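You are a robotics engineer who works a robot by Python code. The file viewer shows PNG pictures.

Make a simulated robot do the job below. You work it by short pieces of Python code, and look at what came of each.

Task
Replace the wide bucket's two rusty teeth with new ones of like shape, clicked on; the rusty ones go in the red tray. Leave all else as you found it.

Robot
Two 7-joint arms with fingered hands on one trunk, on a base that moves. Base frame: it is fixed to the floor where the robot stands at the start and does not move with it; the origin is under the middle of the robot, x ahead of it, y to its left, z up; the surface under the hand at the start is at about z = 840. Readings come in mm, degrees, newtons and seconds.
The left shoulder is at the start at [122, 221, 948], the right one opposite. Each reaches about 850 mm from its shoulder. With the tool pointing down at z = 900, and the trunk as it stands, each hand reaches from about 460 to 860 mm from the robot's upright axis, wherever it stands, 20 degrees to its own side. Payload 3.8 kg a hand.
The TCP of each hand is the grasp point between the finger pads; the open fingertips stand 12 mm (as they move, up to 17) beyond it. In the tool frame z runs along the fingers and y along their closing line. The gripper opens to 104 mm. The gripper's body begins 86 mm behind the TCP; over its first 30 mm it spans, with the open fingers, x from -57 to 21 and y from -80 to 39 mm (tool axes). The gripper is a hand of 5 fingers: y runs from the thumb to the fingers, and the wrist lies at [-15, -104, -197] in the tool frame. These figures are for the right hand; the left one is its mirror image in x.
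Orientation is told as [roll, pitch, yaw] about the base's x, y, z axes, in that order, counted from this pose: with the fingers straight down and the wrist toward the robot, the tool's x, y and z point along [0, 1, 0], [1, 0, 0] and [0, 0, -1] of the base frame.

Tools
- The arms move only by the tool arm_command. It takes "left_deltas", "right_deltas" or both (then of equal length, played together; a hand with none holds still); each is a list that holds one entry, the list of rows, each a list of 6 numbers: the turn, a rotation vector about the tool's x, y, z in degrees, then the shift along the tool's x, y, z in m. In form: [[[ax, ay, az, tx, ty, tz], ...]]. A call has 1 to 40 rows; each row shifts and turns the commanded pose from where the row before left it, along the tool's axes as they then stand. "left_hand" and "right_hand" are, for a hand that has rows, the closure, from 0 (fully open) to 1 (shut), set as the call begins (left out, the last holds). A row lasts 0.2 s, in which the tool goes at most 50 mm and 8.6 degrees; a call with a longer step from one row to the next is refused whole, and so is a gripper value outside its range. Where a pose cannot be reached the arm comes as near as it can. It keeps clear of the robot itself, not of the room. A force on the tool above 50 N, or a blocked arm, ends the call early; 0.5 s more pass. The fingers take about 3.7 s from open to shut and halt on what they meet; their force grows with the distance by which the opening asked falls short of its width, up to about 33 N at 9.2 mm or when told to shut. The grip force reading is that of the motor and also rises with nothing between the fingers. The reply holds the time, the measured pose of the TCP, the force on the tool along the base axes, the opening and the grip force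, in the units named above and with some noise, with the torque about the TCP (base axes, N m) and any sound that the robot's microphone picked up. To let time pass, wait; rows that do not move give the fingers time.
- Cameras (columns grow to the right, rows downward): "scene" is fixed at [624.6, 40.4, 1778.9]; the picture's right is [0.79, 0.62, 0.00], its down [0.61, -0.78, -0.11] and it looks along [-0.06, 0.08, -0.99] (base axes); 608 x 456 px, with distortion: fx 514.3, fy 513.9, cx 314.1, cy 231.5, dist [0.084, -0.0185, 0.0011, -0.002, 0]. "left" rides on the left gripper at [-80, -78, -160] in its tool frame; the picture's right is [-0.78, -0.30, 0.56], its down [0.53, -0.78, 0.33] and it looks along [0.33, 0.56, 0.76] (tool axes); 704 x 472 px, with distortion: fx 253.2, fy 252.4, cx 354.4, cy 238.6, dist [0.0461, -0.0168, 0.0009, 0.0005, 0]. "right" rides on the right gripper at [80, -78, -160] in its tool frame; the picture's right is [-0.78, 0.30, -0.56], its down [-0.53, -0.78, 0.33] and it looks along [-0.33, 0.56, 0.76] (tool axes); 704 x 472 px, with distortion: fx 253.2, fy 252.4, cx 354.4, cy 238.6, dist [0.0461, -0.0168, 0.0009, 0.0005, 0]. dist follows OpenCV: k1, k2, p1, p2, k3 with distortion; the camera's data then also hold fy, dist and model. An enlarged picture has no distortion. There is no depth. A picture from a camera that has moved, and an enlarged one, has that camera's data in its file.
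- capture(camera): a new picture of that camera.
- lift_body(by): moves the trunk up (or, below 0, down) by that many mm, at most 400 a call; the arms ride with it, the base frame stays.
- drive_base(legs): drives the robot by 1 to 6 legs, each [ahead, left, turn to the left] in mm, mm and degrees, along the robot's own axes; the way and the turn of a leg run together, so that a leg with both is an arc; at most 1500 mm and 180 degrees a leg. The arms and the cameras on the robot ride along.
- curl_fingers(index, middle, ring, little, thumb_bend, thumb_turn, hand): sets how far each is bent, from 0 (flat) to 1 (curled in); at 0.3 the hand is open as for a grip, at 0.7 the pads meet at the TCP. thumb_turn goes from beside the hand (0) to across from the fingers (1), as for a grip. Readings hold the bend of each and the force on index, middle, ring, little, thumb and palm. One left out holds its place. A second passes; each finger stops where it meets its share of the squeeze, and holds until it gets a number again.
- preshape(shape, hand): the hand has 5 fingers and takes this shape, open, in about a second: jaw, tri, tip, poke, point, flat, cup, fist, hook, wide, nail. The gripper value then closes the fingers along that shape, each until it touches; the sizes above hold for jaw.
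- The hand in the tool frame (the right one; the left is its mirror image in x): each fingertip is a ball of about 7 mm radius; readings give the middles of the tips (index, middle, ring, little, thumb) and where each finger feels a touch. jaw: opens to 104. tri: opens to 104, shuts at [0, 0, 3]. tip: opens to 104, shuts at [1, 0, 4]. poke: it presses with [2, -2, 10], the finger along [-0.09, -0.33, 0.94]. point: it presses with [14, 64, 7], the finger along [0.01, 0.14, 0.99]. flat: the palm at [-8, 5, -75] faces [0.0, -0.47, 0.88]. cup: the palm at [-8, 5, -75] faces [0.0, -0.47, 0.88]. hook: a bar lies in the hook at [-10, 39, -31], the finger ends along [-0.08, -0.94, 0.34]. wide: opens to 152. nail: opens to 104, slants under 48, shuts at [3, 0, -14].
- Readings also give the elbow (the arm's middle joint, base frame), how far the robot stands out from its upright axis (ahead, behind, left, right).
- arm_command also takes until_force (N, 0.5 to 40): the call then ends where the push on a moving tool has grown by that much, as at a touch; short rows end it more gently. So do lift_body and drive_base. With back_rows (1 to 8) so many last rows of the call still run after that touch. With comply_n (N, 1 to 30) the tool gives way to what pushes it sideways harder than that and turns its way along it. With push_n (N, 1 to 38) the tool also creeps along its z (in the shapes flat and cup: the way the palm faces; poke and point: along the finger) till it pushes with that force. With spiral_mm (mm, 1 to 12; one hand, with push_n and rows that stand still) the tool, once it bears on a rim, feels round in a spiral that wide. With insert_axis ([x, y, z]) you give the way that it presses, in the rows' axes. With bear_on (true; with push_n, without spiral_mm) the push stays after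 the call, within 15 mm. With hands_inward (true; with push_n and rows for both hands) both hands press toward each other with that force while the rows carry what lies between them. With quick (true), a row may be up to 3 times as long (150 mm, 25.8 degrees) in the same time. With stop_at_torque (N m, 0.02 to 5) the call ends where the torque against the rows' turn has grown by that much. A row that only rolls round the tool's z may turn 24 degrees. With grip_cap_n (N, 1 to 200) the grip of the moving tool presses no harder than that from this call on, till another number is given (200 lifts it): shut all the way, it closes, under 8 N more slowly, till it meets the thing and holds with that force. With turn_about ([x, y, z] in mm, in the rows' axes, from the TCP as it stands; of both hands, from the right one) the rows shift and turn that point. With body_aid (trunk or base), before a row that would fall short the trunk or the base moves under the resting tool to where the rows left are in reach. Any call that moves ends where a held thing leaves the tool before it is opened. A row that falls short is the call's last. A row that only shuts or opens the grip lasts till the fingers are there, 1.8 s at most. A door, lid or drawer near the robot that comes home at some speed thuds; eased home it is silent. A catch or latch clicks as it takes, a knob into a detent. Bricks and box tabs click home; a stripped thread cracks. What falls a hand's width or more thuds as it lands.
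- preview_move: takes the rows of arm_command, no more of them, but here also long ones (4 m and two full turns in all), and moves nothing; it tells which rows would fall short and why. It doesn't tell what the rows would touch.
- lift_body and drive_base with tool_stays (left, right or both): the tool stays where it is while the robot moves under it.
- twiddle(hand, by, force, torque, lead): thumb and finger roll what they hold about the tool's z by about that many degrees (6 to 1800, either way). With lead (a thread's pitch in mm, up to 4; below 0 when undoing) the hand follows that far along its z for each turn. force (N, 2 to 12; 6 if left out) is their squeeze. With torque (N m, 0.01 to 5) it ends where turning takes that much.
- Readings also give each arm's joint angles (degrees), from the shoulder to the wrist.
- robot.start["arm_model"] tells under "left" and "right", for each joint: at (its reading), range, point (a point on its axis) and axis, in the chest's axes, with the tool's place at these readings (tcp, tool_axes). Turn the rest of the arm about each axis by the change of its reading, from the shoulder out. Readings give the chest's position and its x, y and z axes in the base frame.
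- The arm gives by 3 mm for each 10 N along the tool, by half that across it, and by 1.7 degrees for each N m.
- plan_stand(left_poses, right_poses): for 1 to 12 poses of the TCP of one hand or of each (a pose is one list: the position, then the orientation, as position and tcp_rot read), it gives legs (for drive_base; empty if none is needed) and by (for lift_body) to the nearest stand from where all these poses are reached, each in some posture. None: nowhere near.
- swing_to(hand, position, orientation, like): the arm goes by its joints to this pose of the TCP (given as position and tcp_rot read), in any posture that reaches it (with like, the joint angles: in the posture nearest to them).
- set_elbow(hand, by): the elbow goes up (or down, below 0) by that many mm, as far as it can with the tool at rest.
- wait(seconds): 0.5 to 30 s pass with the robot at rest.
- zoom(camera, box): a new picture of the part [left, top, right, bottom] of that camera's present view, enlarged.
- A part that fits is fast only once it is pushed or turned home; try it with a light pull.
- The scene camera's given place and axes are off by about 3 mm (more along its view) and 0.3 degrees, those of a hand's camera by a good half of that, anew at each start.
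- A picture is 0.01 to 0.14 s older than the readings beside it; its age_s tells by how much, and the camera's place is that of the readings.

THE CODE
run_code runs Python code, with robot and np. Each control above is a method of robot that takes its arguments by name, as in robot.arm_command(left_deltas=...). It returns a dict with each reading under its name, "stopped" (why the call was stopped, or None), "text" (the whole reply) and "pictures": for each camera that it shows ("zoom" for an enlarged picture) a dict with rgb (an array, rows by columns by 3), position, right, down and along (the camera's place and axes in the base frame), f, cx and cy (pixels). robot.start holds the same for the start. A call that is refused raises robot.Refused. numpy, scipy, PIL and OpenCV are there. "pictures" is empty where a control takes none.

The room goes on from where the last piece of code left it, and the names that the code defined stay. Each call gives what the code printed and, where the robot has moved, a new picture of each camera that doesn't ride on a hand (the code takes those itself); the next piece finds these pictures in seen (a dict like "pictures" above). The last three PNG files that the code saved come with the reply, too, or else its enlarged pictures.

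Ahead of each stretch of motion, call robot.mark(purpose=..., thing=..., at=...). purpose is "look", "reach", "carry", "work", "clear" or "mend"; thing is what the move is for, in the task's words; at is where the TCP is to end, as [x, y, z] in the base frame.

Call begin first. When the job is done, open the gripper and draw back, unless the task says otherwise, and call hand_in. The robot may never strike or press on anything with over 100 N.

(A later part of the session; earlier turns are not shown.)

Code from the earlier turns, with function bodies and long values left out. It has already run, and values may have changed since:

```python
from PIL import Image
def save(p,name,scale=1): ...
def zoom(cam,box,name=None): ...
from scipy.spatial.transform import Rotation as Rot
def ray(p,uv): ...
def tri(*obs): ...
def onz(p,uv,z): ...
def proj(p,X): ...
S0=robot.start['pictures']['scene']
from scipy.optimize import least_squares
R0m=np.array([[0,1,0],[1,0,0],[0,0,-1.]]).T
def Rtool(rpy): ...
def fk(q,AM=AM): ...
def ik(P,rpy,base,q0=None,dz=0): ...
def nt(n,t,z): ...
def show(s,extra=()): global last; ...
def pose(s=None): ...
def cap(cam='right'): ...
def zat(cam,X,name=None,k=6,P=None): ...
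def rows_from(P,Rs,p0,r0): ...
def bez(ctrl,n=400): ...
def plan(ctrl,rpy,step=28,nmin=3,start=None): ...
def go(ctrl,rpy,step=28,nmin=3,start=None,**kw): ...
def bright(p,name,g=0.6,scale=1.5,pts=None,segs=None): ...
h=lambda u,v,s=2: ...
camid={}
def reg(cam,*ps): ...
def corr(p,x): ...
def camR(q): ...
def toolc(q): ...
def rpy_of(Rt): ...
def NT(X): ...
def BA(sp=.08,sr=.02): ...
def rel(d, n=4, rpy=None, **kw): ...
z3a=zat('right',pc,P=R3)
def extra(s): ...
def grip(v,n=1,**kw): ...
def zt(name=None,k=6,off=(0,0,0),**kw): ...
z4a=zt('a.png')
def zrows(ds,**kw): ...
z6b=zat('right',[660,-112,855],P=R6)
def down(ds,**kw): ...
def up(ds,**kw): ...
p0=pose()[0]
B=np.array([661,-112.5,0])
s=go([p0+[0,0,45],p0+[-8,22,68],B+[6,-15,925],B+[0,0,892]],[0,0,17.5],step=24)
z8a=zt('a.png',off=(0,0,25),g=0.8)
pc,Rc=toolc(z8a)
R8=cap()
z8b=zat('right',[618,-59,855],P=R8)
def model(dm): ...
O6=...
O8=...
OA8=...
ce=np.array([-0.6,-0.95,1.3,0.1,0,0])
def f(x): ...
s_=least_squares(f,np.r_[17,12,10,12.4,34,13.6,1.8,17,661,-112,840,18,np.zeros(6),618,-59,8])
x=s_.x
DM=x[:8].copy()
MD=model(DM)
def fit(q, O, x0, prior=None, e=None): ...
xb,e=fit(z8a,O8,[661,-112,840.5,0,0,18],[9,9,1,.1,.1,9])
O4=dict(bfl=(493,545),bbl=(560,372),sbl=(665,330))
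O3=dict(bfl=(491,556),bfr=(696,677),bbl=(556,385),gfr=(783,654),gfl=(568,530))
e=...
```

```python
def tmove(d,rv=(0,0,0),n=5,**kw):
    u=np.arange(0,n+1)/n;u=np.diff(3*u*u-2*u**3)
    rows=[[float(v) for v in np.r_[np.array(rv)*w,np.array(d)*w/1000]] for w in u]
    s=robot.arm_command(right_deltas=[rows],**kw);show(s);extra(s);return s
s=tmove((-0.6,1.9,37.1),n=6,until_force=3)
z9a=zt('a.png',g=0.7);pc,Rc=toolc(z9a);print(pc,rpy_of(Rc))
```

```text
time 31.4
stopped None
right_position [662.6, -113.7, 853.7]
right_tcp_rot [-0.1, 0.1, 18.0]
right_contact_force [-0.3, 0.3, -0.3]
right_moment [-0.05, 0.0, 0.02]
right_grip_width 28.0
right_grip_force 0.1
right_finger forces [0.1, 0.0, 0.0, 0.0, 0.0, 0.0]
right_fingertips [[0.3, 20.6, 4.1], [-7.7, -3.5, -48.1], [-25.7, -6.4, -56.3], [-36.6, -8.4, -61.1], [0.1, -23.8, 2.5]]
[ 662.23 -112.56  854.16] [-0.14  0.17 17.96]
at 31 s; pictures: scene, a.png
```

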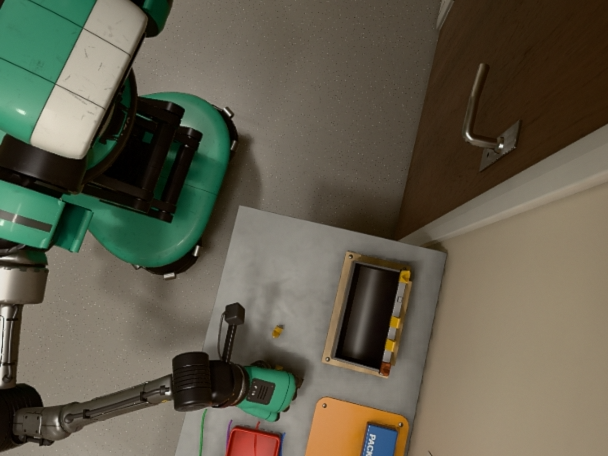

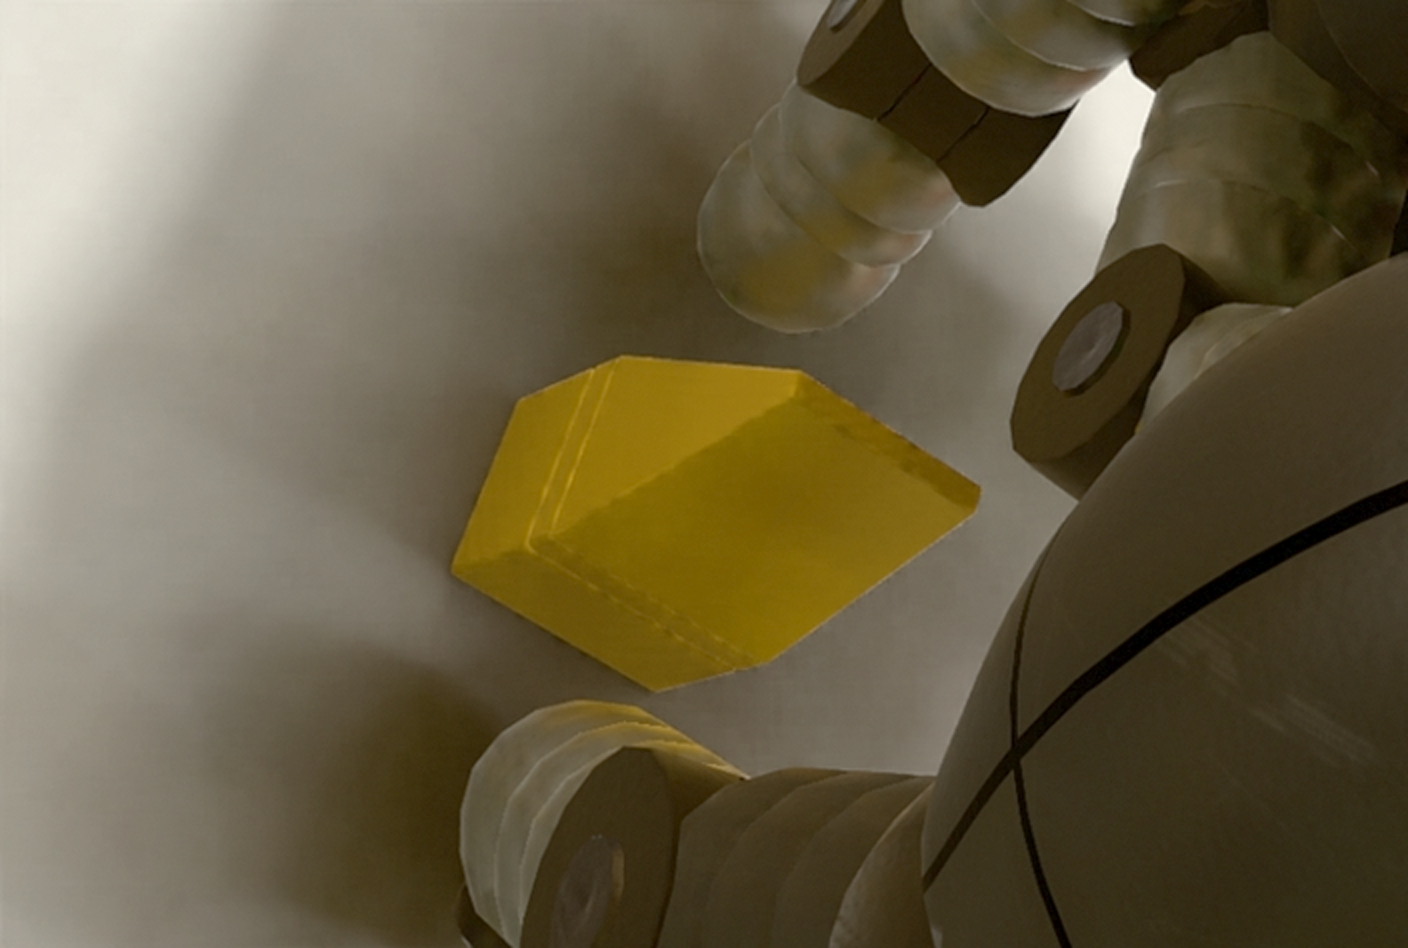

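```python
def intool(q,x):
    p_,R_=toolc(q);Rz=Rot.from_euler('xyz',x[3:],degrees=True).as_matrix()
    return R_.T@(x[:3]-p_),Rot.from_matrix(R_.T@Rz@R0m).as_rotvec(degrees=True)
O9=dict(rbl=(802,369),rfl=(793,396),rbr=(981,487),rfr=(975,513),sbl=(619,354),sfl=(549,536),sfr=(766,662),gbl=(594,368),gfl=(527,546),gfr=(738,669),bbl=(519,400),bfl=(450,572),bfr=(653,693))
for pr in ([9,9,.5,.1,.1,9],None):
    x9,e=fit(z9a,O9,xb,pr);print(x9,e,intool(z9a,x9))
x9,e=fit(z9a,O9,xb,[9,9,.5,.1,.1,9]);d=intool(z9a,x9)[0]
if abs(d[0])<1.5 and abs(d[1])<2.2:
    s=grip(1.0,grip_cap_n=14)
    z10a=zt('a.png',g=0.7)
```

```text
[ 661.11 -112.05  840.49   -0.06    0.01   17.61] 0.5863998741191421 (array([ 0.86, -0.87, 13.67]), array([-0.16,  0.08,  0.35]))
[ 661.21 -112.13  840.27   -0.03    0.13   17.56] 0.5719165161093637 (array([ 0.76, -0.8 , 13.89]), array([-0.04,  0.1 ,  0.4 ]))
time 33.1
stopped None
right_position [662.5, -113.6, 853.8]
right_tcp_rot [-0.1, 0.1, 18.0]
right_contact_force [-0.1, -0.1, 0.0]
right_moment [0.03, 0.0, -0.02]
right_grip_width 9.1
right_grip_force 14.2
right_finger forces [12.3, 0.1, 0.0, 0.1, 12.3, 0.1]
right_fingertips [[5.3, 9.9, 3.7], [-8.0, -3.0, -52.9], [-24.6, -8.0, -61.2], [-35.2, -7.1, -66.9], [-0.8, -10.4, 2.2]]
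>> right_mean force: [-0.23, -0.18, -0.06]
>> right_touch: [[4.0, 6.4, 4.0], -, -, -, [-0.2, -5.0, 3.0]]
at 33 s; pictures: scene, a.png
```

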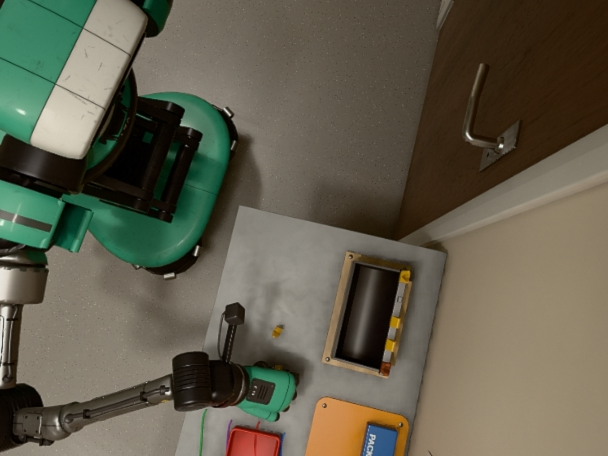

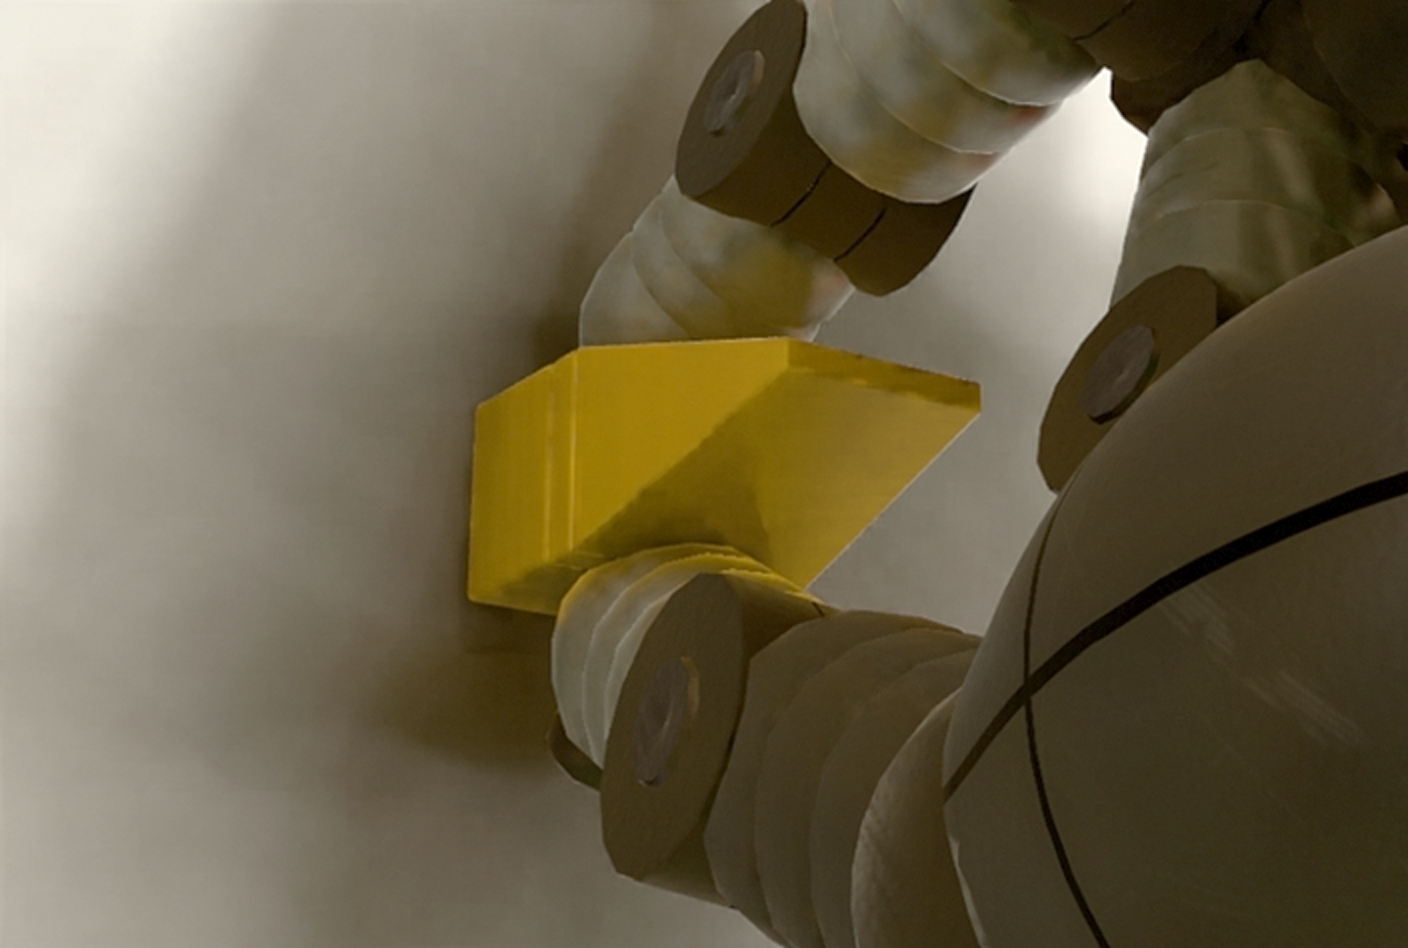

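```python
O10=dict(rbl=(787,337),rfl=(787,367),rbr=(980,382),rfr=(980,413),sbl=(577,348),gbl=(553,364),bbl=(476,407),bfl=(468,600))
x10,e=fit(z10a,O10,x9,[9,9,.5,9,9,90]);print(x10,e,intool(z10a,x10))
robot.mark(purpose='carry',thing='new chisel tooth',at=list(nt(717,-214,960)))
s=up([2,4,6,8,8,8,6,3])
z11a=zt('a.png',g=0.7);print(s['right_bend'])
```

```text
[ 661.92 -110.89  840.52    0.03    4.31   36.33] 0.3265343817309364 (array([ 1.64,  0.34, 13.65]), array([  4.09,  -0.53, -18.36]))
time 35.1
stopped None
right_position [662.0, -111.4, 899.4]
right_tcp_rot [-0.1, 0.1, 18.0]
right_contact_force [0.4, -0.2, 0.4]
right_moment [-0.03, 0.02, 0.0]
right_grip_width 7.5
right_grip_force 14.4
right_finger forces [12.3, 0.0, 0.0, 0.0, 12.2, 0.0]
right_fingertips [[0.8, 11.2, 3.3], [-7.7, -1.8, -58.9], [-25.2, -3.9, -66.1], [-36.5, -5.4, -70.6], [0.7, -11.9, 3.4]]
>> right_touch: [[0.6, 5.8, 4.0], -, -, -, [0.5, -7.2, 3.1]]
[0.67, 1.0, 1.0, 1.0, 0.67, 1.0]
at 35 s; pictures: scene, a.png
```

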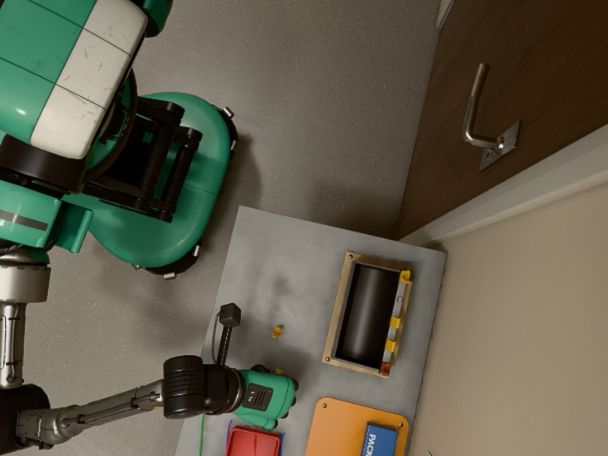

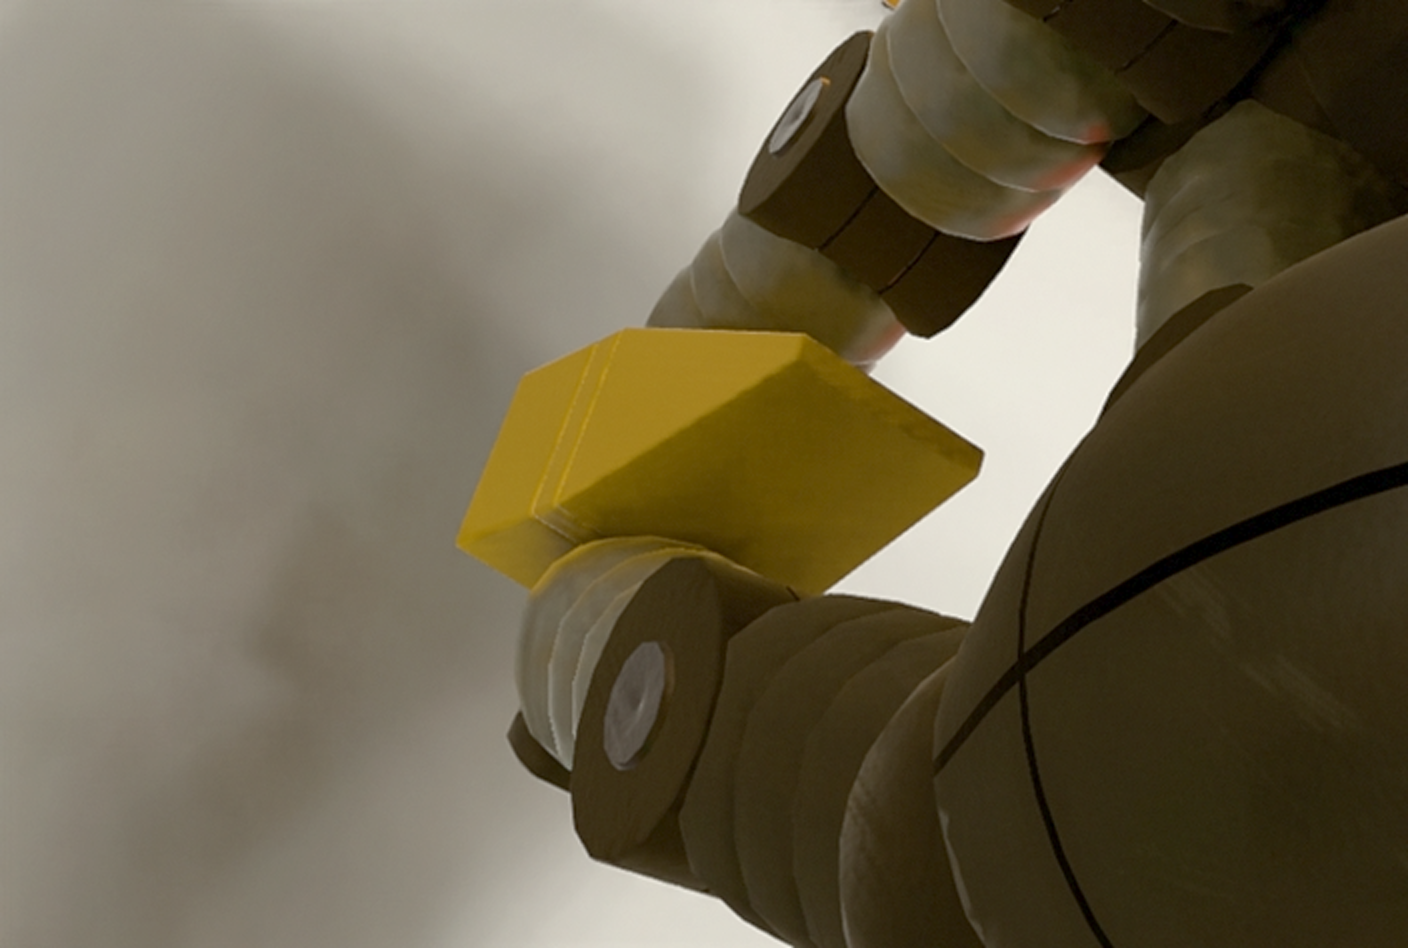

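```python
ctrl=[nt(556,-370,960),nt(620,-255,1012),nt(712,-216,1018),nt(717.5,-215.3,974)]
rows,P=plan(ctrl,[0,0,24.8],step=24);print(np.array([NT(x) for x in P]))
s=go(ctrl,[0,0,24.8],step=24);extra(s)
z12a=zt('a.png',off=(6,0,5));pc,Rc=toolc(z12a);print(NT(pc),rpy_of(Rc),NT(pose()[0]))
zl8=zat('left',nt(715,-213.8,958));bright(zl8,'c.png',scale=2)
```

```text
[[ 553.22 -379.73  904.39]
 [ 554.89 -375.69  917.9 ]
 [ 559.61 -366.24  936.75]
 [ 568.9  -349.93  956.68]
 [ 583.04 -327.91  974.29]
 [ 601.37 -302.9   988.33]
 [ 623.17 -277.86  999.03]
 [ 647.74 -255.63 1006.84]
 [ 673.29 -237.43 1010.11]
 [ 696.63 -224.08 1005.59]
 [ 711.66 -217.19  992.14]
 [ 716.65 -215.47  979.03]
 [ 717.5  -215.3   974.  ]]
time 38.2
stopped None
right_position [741.6, 107.5, 973.9]
right_tcp_rot [-0.2, -0.1, 24.4]
right_contact_force [0.9, -1.3, -0.1]
right_moment [-0.01, 0.0, 0.01]
right_grip_width 8.7
right_grip_force 14.1
right_finger forces [13.0, 0.1, 0.0, 0.0, 13.0, 0.0]
right_fingertips [[3.3, 11.1, 3.7], [-7.7, -1.8, -58.9], [-25.2, -3.9, -66.1], [-36.5, -5.4, -70.6], [2.6, -10.4, 3.7]]
>> right_touch: [[3.4, 7.3, 4.1], -, -, -, [2.2, -6.4, 2.5]]
[ 717.17 -216.24  974.21] [-0.26  0.04 24.37] [ 717.55 -215.99  973.9 ]
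at 38 s; pictures: scene, a.png, c.png
```

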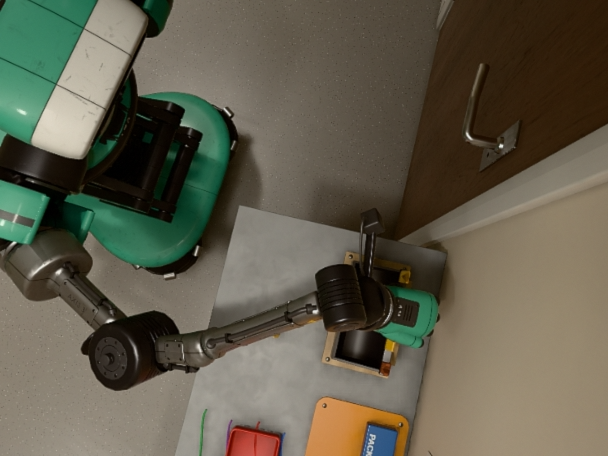

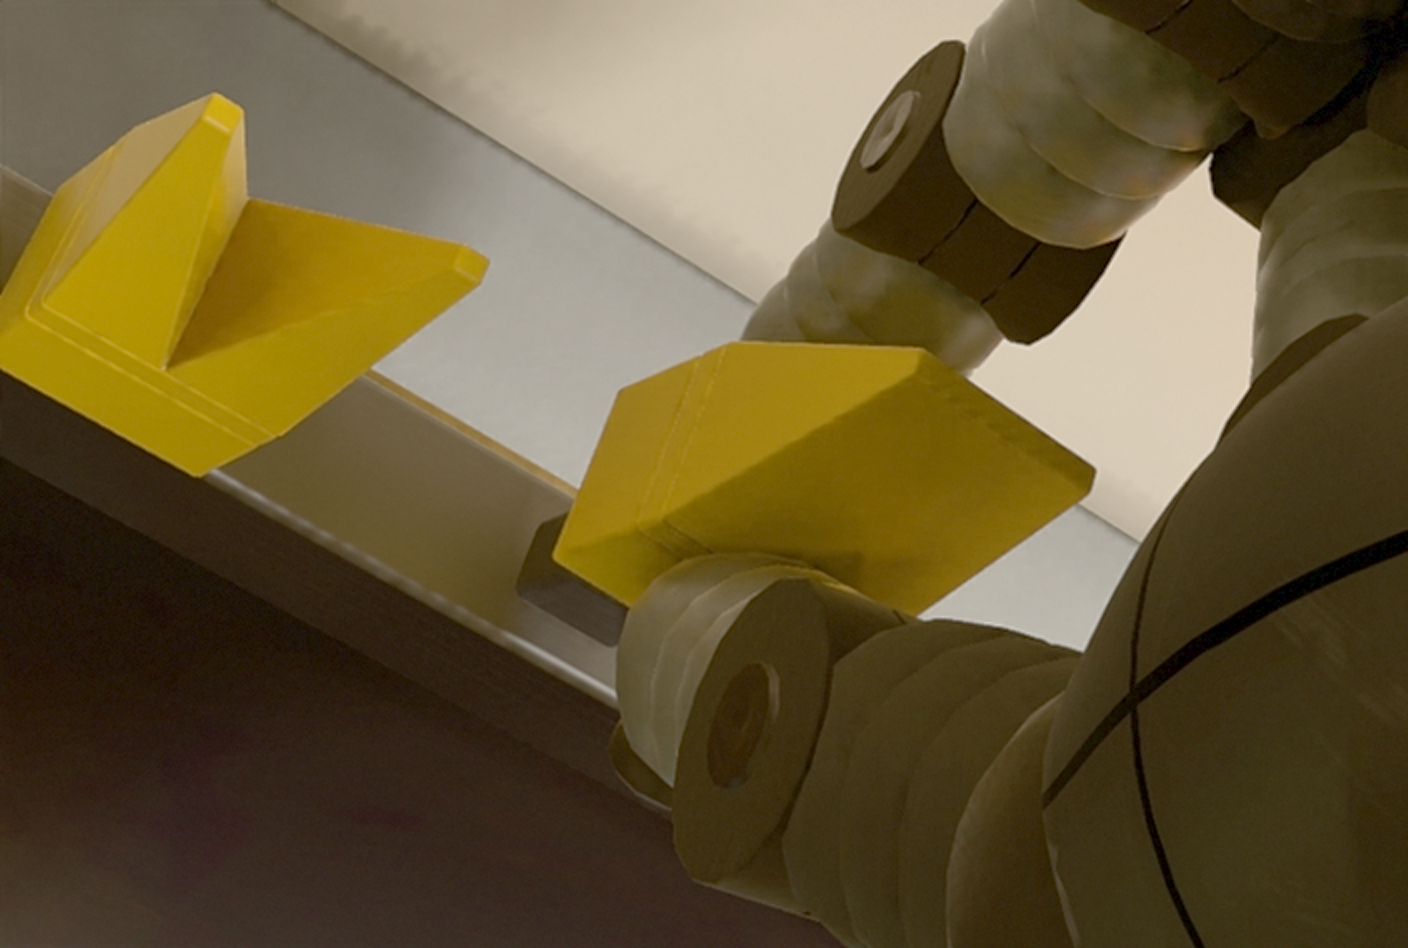

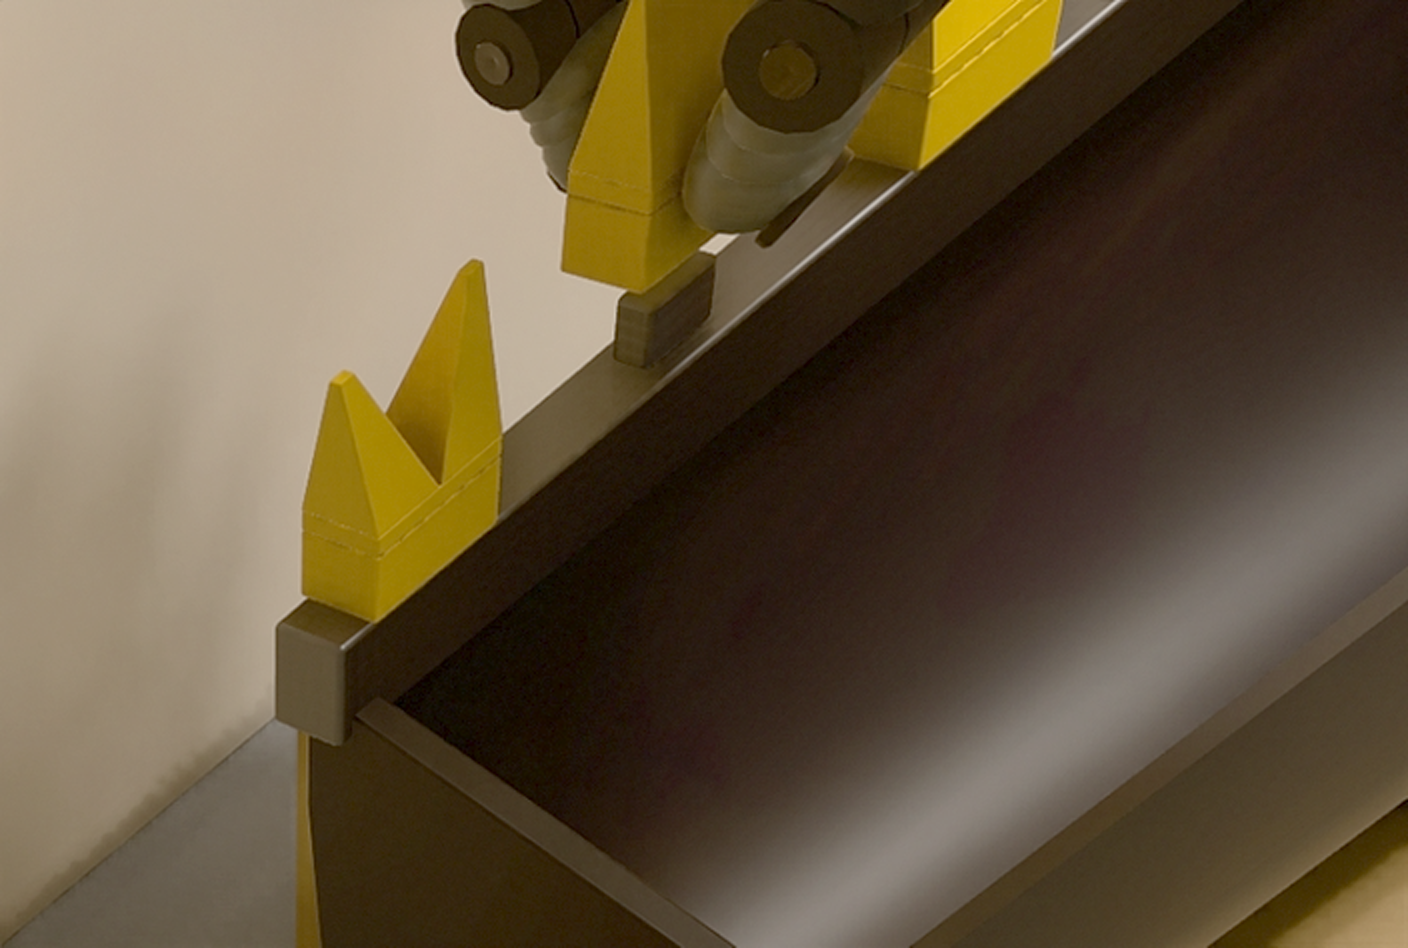

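```python
reg('left',zl8)
CEd={'right':ce,'left':np.array([-1.3,0.9,-1.75,-0.02,0.04,-0.06])}
Rb=Rot.from_euler('z',24.8,degrees=True).as_matrix()
def seat(i): return nt(718.6,-213.5,945)+Rb@np.array([0,-36.*(i-2),0])
def register(q,obs):
    e0=CEd[camid[id(q)]]
    def f(x):
        qq=corr(q,e0+x)
        return np.r_[np.concatenate([proj(qq,seat(i)+Rb@MD[k])[0]-h(*uv) for i,O in obs.items() for k,uv in O.items()]),x/np.r_[[1.2]*3,[.08]*3]]
    s_=least_squares(f,np.zeros(6));print('reg',s_.x,np.sqrt(np.mean(s_.fun**2)));return corr(q,e0+s_.x)
def fitm(views,x0,prior):
    def f(x):
        Rz=Rb@Rot.from_euler('xyz',x[3:],degrees=True).as_matrix()
        return np.r_[np.concatenate([proj(q,x[:3]+Rz@MD[k])[0]-h(*uv) for q,O in views for k,uv in O.items()]),(x-x0)/np.array(prior)]
    s_=least_squares(f,np.array(x0,float));return s_.x,np.sqrt(np.mean(s_.fun**2))
q3=register(z3a,{1:dict(tl=(285,9),tr=(545,173),vf=(211,291),vb=(295,110),bfr=(235,410),bfl=(0,273))})
x_,e=fitm([(q3,O3)],np.r_[seat(2),0,0,0],[9,9,.05,.1,.1,9]);print('old tooth',Rb.T@(x_[:3]-seat(2)),x_[3:],e)
qr=register(z12a,{1:dict(tl=(221,113),tr=(471,265),vf=(165,370),vb=(248,197),bfr=(200,477),sfr=(283,435),gfr=(262,445),sfl=(43,308),gfl=(25,316),bbl=(58,188),sbl=(131,128))})
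OL={1:dict(tl=(342,377),tr=(473,264),bfl=(374,621),bbl=(302,595),bfr=(497,519),vf=(440,485),gfl=(378,557),gbl=(303,533)),3:dict(bfl=(919,170),bfr=(1054,55),gfl=(930,93))}
ql=register(zl8,OL)
Or=dict(bfl=(551,558),bbl=(619,391),sbl=(730,342),gbl=(704,354),rbl=(922,346),rfl=(914,374),rbr=(1097,467),rfr=(1091,493),sfl=(660,521),gfl=(636,528))
Ol=dict(bfl=(640,293),bbl=(561,270),gfl=(649,215),gbl=(567,194),sfl=(652,190),sbl=(569,171))
x0=np.r_[seat(2)+[0,0,15.3],0,0,0]
for v,pr in [([(qr,Or),(ql,Ol)],[99]*6),([(qr,Or)],[99]*6),([(qr,Or)],[99,99,.3,99,99,99]),([(ql,Ol)],[99,99,.3,3,3,99])]:
    x_,e=fitm(v,x0,pr);print(Rb.T@(x_[:3]-seat(2)),x_[3:],e)
```

```text
reg [ 0.25 -0.   -0.67  0.01 -0.04  0.02] 0.5963465742112954
old tooth [-0.07 -0.14  0.  ] [ 0.01 -0.    0.06] 0.4433408340497073
reg [-0.08 -0.54  1.87 -0.01 -0.03  0.11] 1.028726484378044
reg [ 0.02 -0.66  0.58 -0.02 -0.07  0.04] 0.7689014085150935
[ 0.91 -0.03 14.12] [ 2.    1.77 -1.32] 0.6122404673806763
[ 0.77  0.03 14.39] [ 1.87  1.76 -1.28] 0.5585371384432807
[ 0.44  0.33 15.15] [ 1.65  1.6  -1.32] 0.6082661626029933
[-0.    0.91 15.28] [ 1.48  1.72 -1.52] 0.4866144754234075
at 38 s; pictures: none, as the robot has not moved
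```

```python
robot.mark(purpose='work',thing='new chisel tooth',at=list(nt(717,-216,959)))
rows=[[-1.8/3,-1.9/3,-1.3/3,-0.1e-3/3,-0.7e-3/3,1.4e-3]]*3+[[0,0,0,0,0,1.3e-3]]*9
s=robot.arm_command(right_deltas=[rows],turn_about=[3,0.5,13.7],until_force=4);show(s);extra(s)
z13a=zt('a.png',off=(6,0,5));pc,Rc=toolc(z13a);print(NT(pc),rpy_of(Rc),NT(pose()[0]))
zl9=zat('left',nt(715,-213.8,958));reg('left',zl9);bright(zl9,'c.png',scale=2)
```

```text
time 40.9
stopped None
right_position [741.8, 105.7, 959.8]
right_tcp_rot [-2.1, -2.0, 25.9]
right_contact_force [0.3, -0.2, 1.4]
right_moment [-0.01, 0.02, -0.02]
right_grip_width 9.1
right_grip_force 14.0
right_finger forces [13.3, 0.0, 0.0, 0.0, 13.5, 0.0]
right_fingertips [[3.3, 11.1, 3.7], [-7.7, -1.8, -58.9], [-25.2, -3.9, -66.1], [-36.5, -5.4, -70.6], [2.6, -10.4, 3.7]]
>> right_touch: [[2.6, 6.6, 4.3], -, -, -, [1.7, -6.1, 2.1]]
[ 716.67 -216.57  959.59] [-2.08 -1.91 25.85] [ 716.97 -217.7   959.8 ]
at 41 s; pictures: scene, a.png, c.png
```

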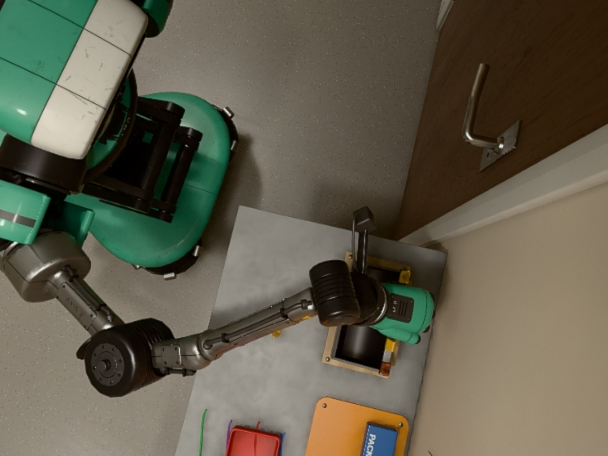

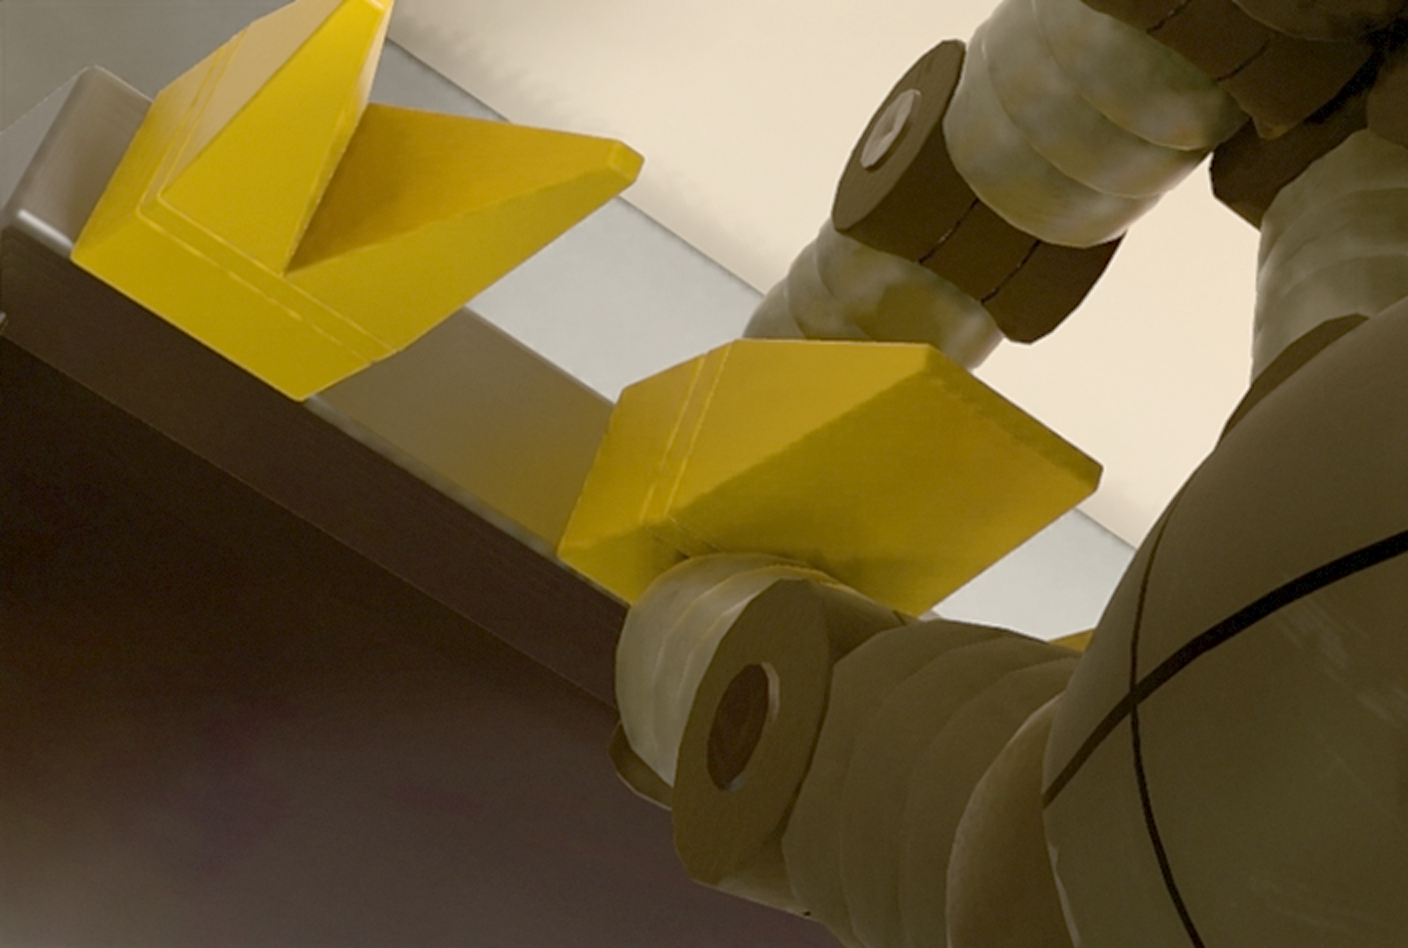

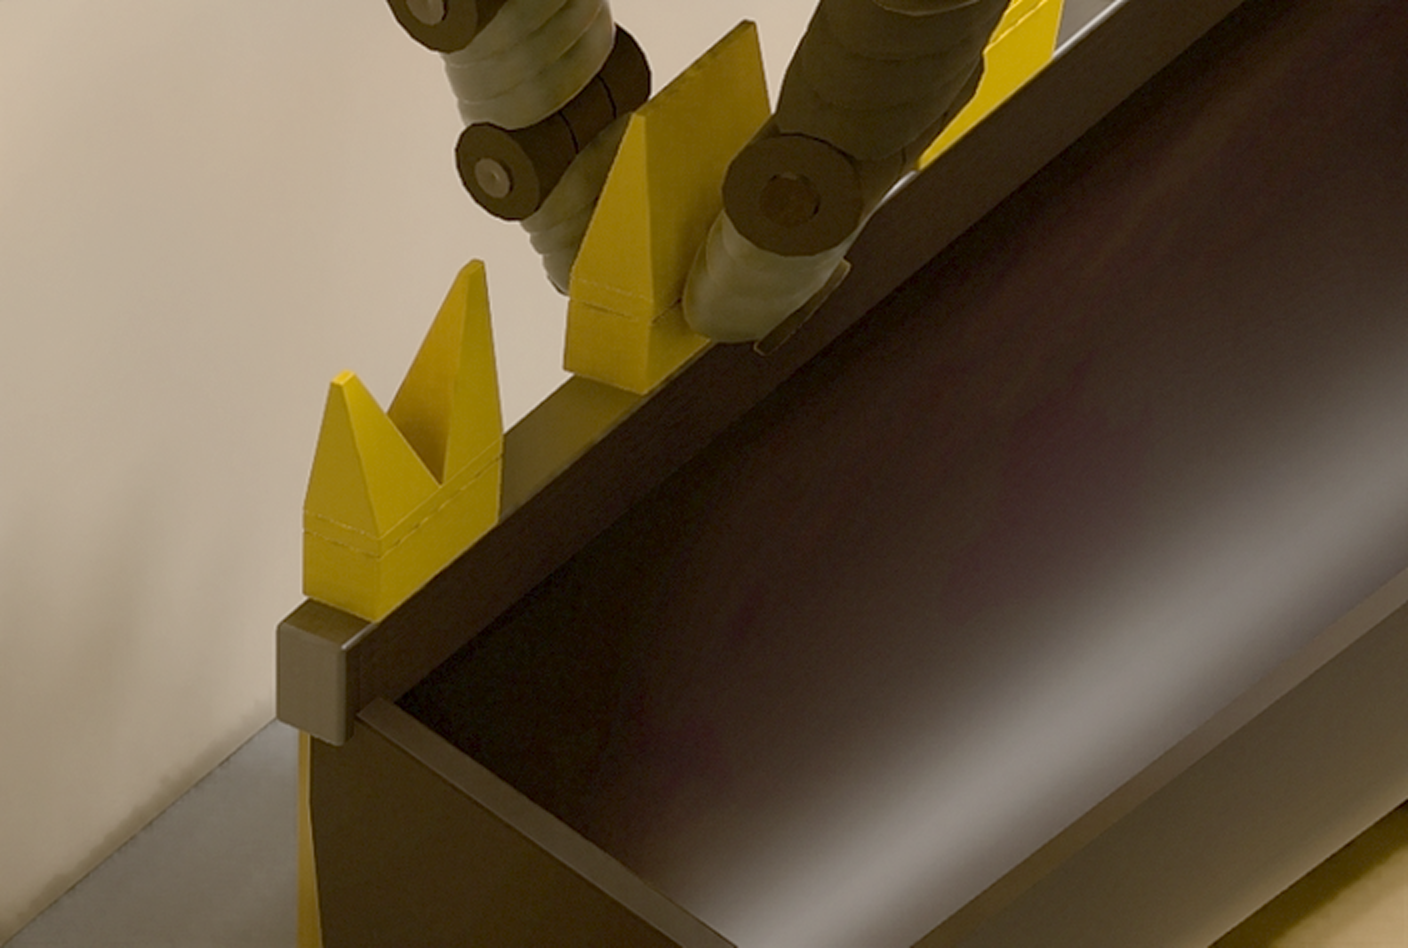

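```python
s=down([0.7]*8,until_force=13)
z14a=zt('a.png',off=(6,0,5))
zl10=zat('left',nt(715,-213.8,958));reg('left',zl10);bright(zl10,'c.png',scale=2)
```

```text
time 42.8
stopped None
right_position [741.2, 105.9, 958.0]
right_tcp_rot [-1.9, -2.2, 25.9]
right_contact_force [-1.1, -0.6, 9.4]
right_moment [0.0, 0.03, 0.02]
right_grip_width 10.0
right_grip_force 13.8
right_finger forces [13.9, 0.0, 0.0, 0.0, 15.7, 0.1]
right_fingertips [[3.4, 10.2, 3.3], [-7.7, -1.8, -58.9], [-25.2, -3.9, -66.1], [-36.5, -5.4, -70.6], [2.6, -10.4, 3.7]]
>> right_touch: [[2.5, 5.3, 3.0], -, -, -, [1.5, -6.2, 3.2]]
>> heard: snap
at 43 s; pictures: scene, a.png, c.png
```

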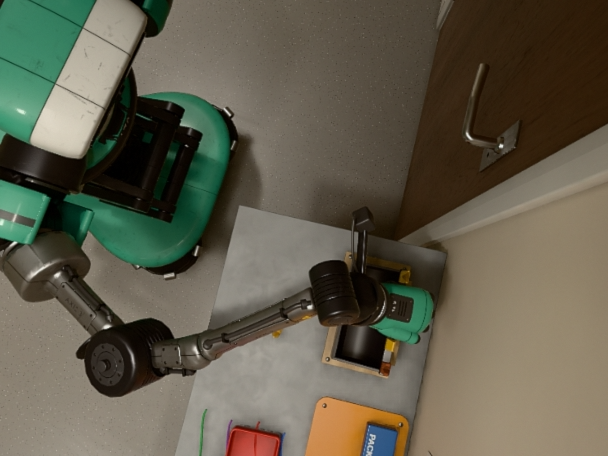

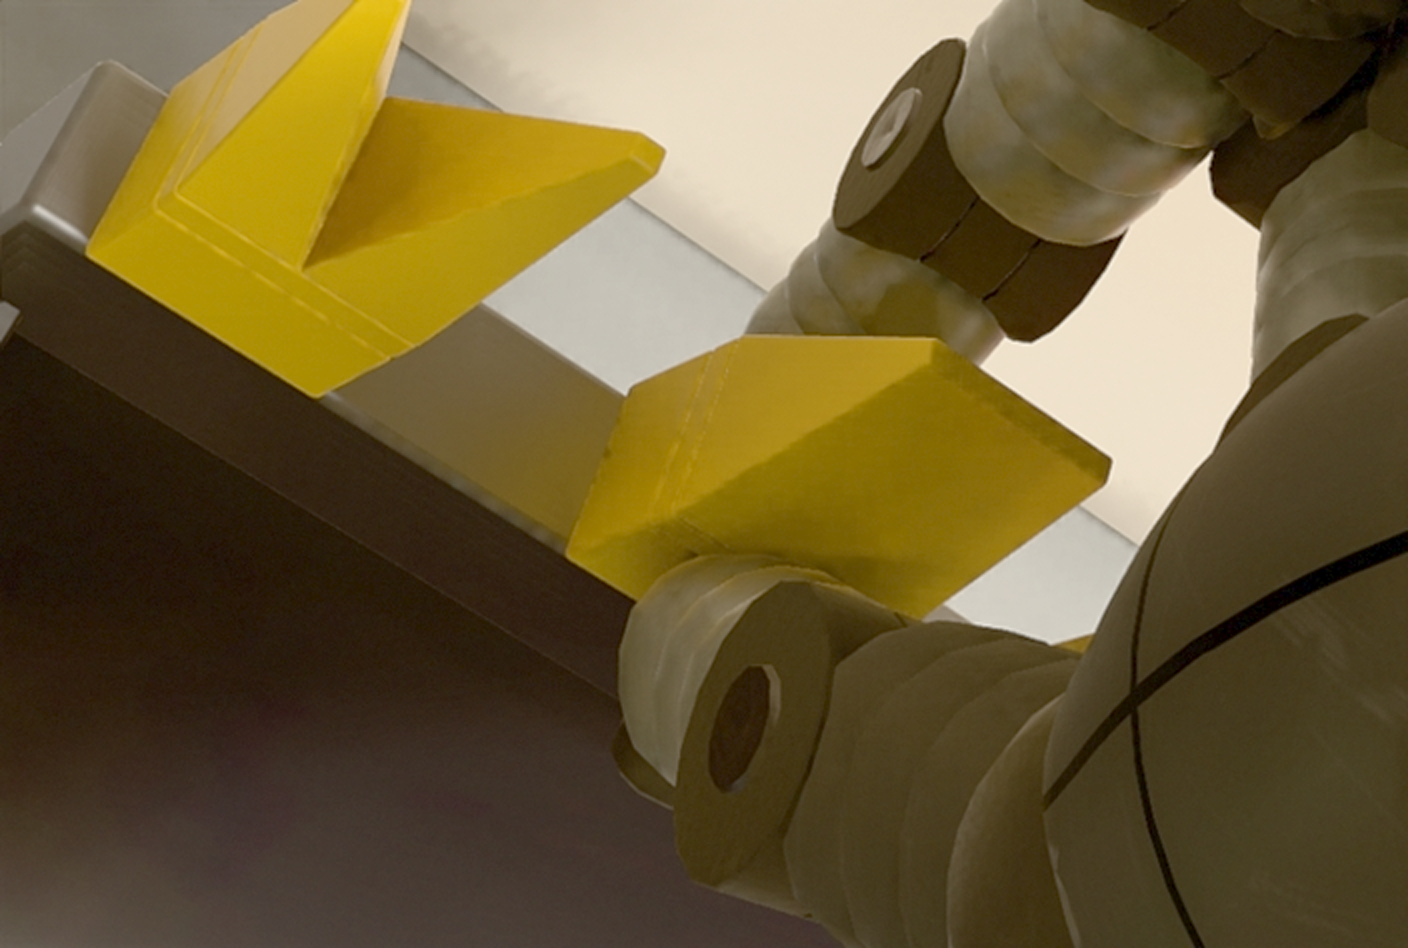

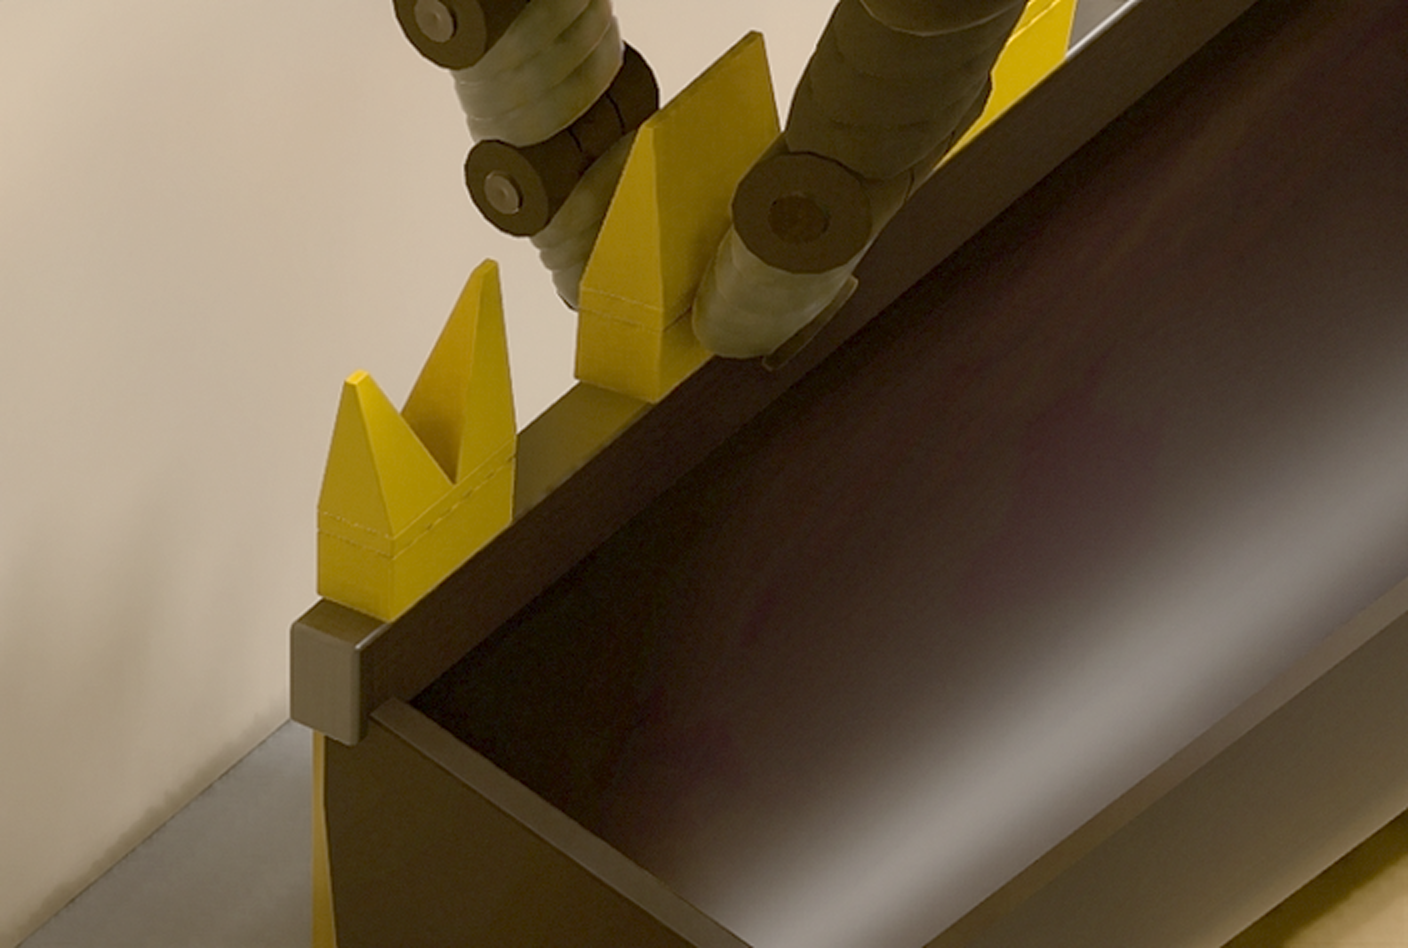

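```python
s=up([1.6,1.6,1.4,1.1,0.8,0,0])
```

```text
time 44.3
stopped None
right_position [741.3, 107.3, 958.5]
right_tcp_rot [-2.2, -1.9, 25.8]
right_contact_force [-1.0, -0.4, -0.7]
right_moment [0.04, 0.04, 0.01]
right_grip_width 10.0
right_grip_force 14.5
right_finger forces [12.4, 0.0, 0.0, 0.1, 13.6, 0.0]
right_fingertips [[2.6, 11.4, 4.3], [-7.7, -1.8, -58.9], [-25.2, -3.9, -66.1], [-36.5, -5.4, -70.6], [2.2, -12.4, 2.8]]
>> right_mean force: [-1.16, 0.25, -0.47]
>> right_touch: [[3.3, 5.8, 4.1], -, -, -, [3.1, -7.4, 3.4]]
at 44 s; pictures: scene
```

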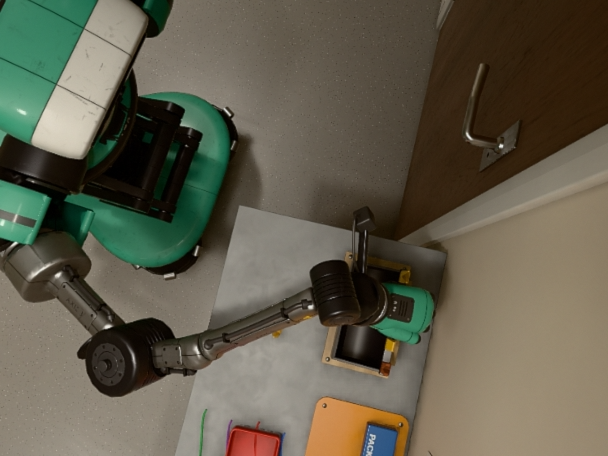

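```python
s=up([0.7,0.6,0,0])
zl10=zat('left',nt(715,-213.8,958));reg('left',zl10);bright(zl10,'c.png',scale=2)
```

```text
time 45.2
stopped None
right_position [741.3, 107.2, 958.7]
right_tcp_rot [-2.2, -1.9, 25.8]
right_contact_force [-2.6, 0.0, -3.4]
right_moment [0.0, 0.01, 0.01]
right_grip_width 9.9
right_grip_force 14.2
right_finger forces [11.3, 0.0, 0.0, 0.1, 13.2, 0.1]
right_fingertips [[3.6, 9.6, 3.9], [-7.7, -1.8, -58.9], [-25.2, -3.9, -66.1], [-36.5, -5.4, -70.6], [2.2, -12.4, 2.8]]
>> right_mean force: [-1.64, -0.31, -2.52]
>> right_touch: [[2.8, 6.4, 4.1], -, -, -, [2.1, -7.2, 3.2]]
at 45 s; pictures: scene, c.png
```

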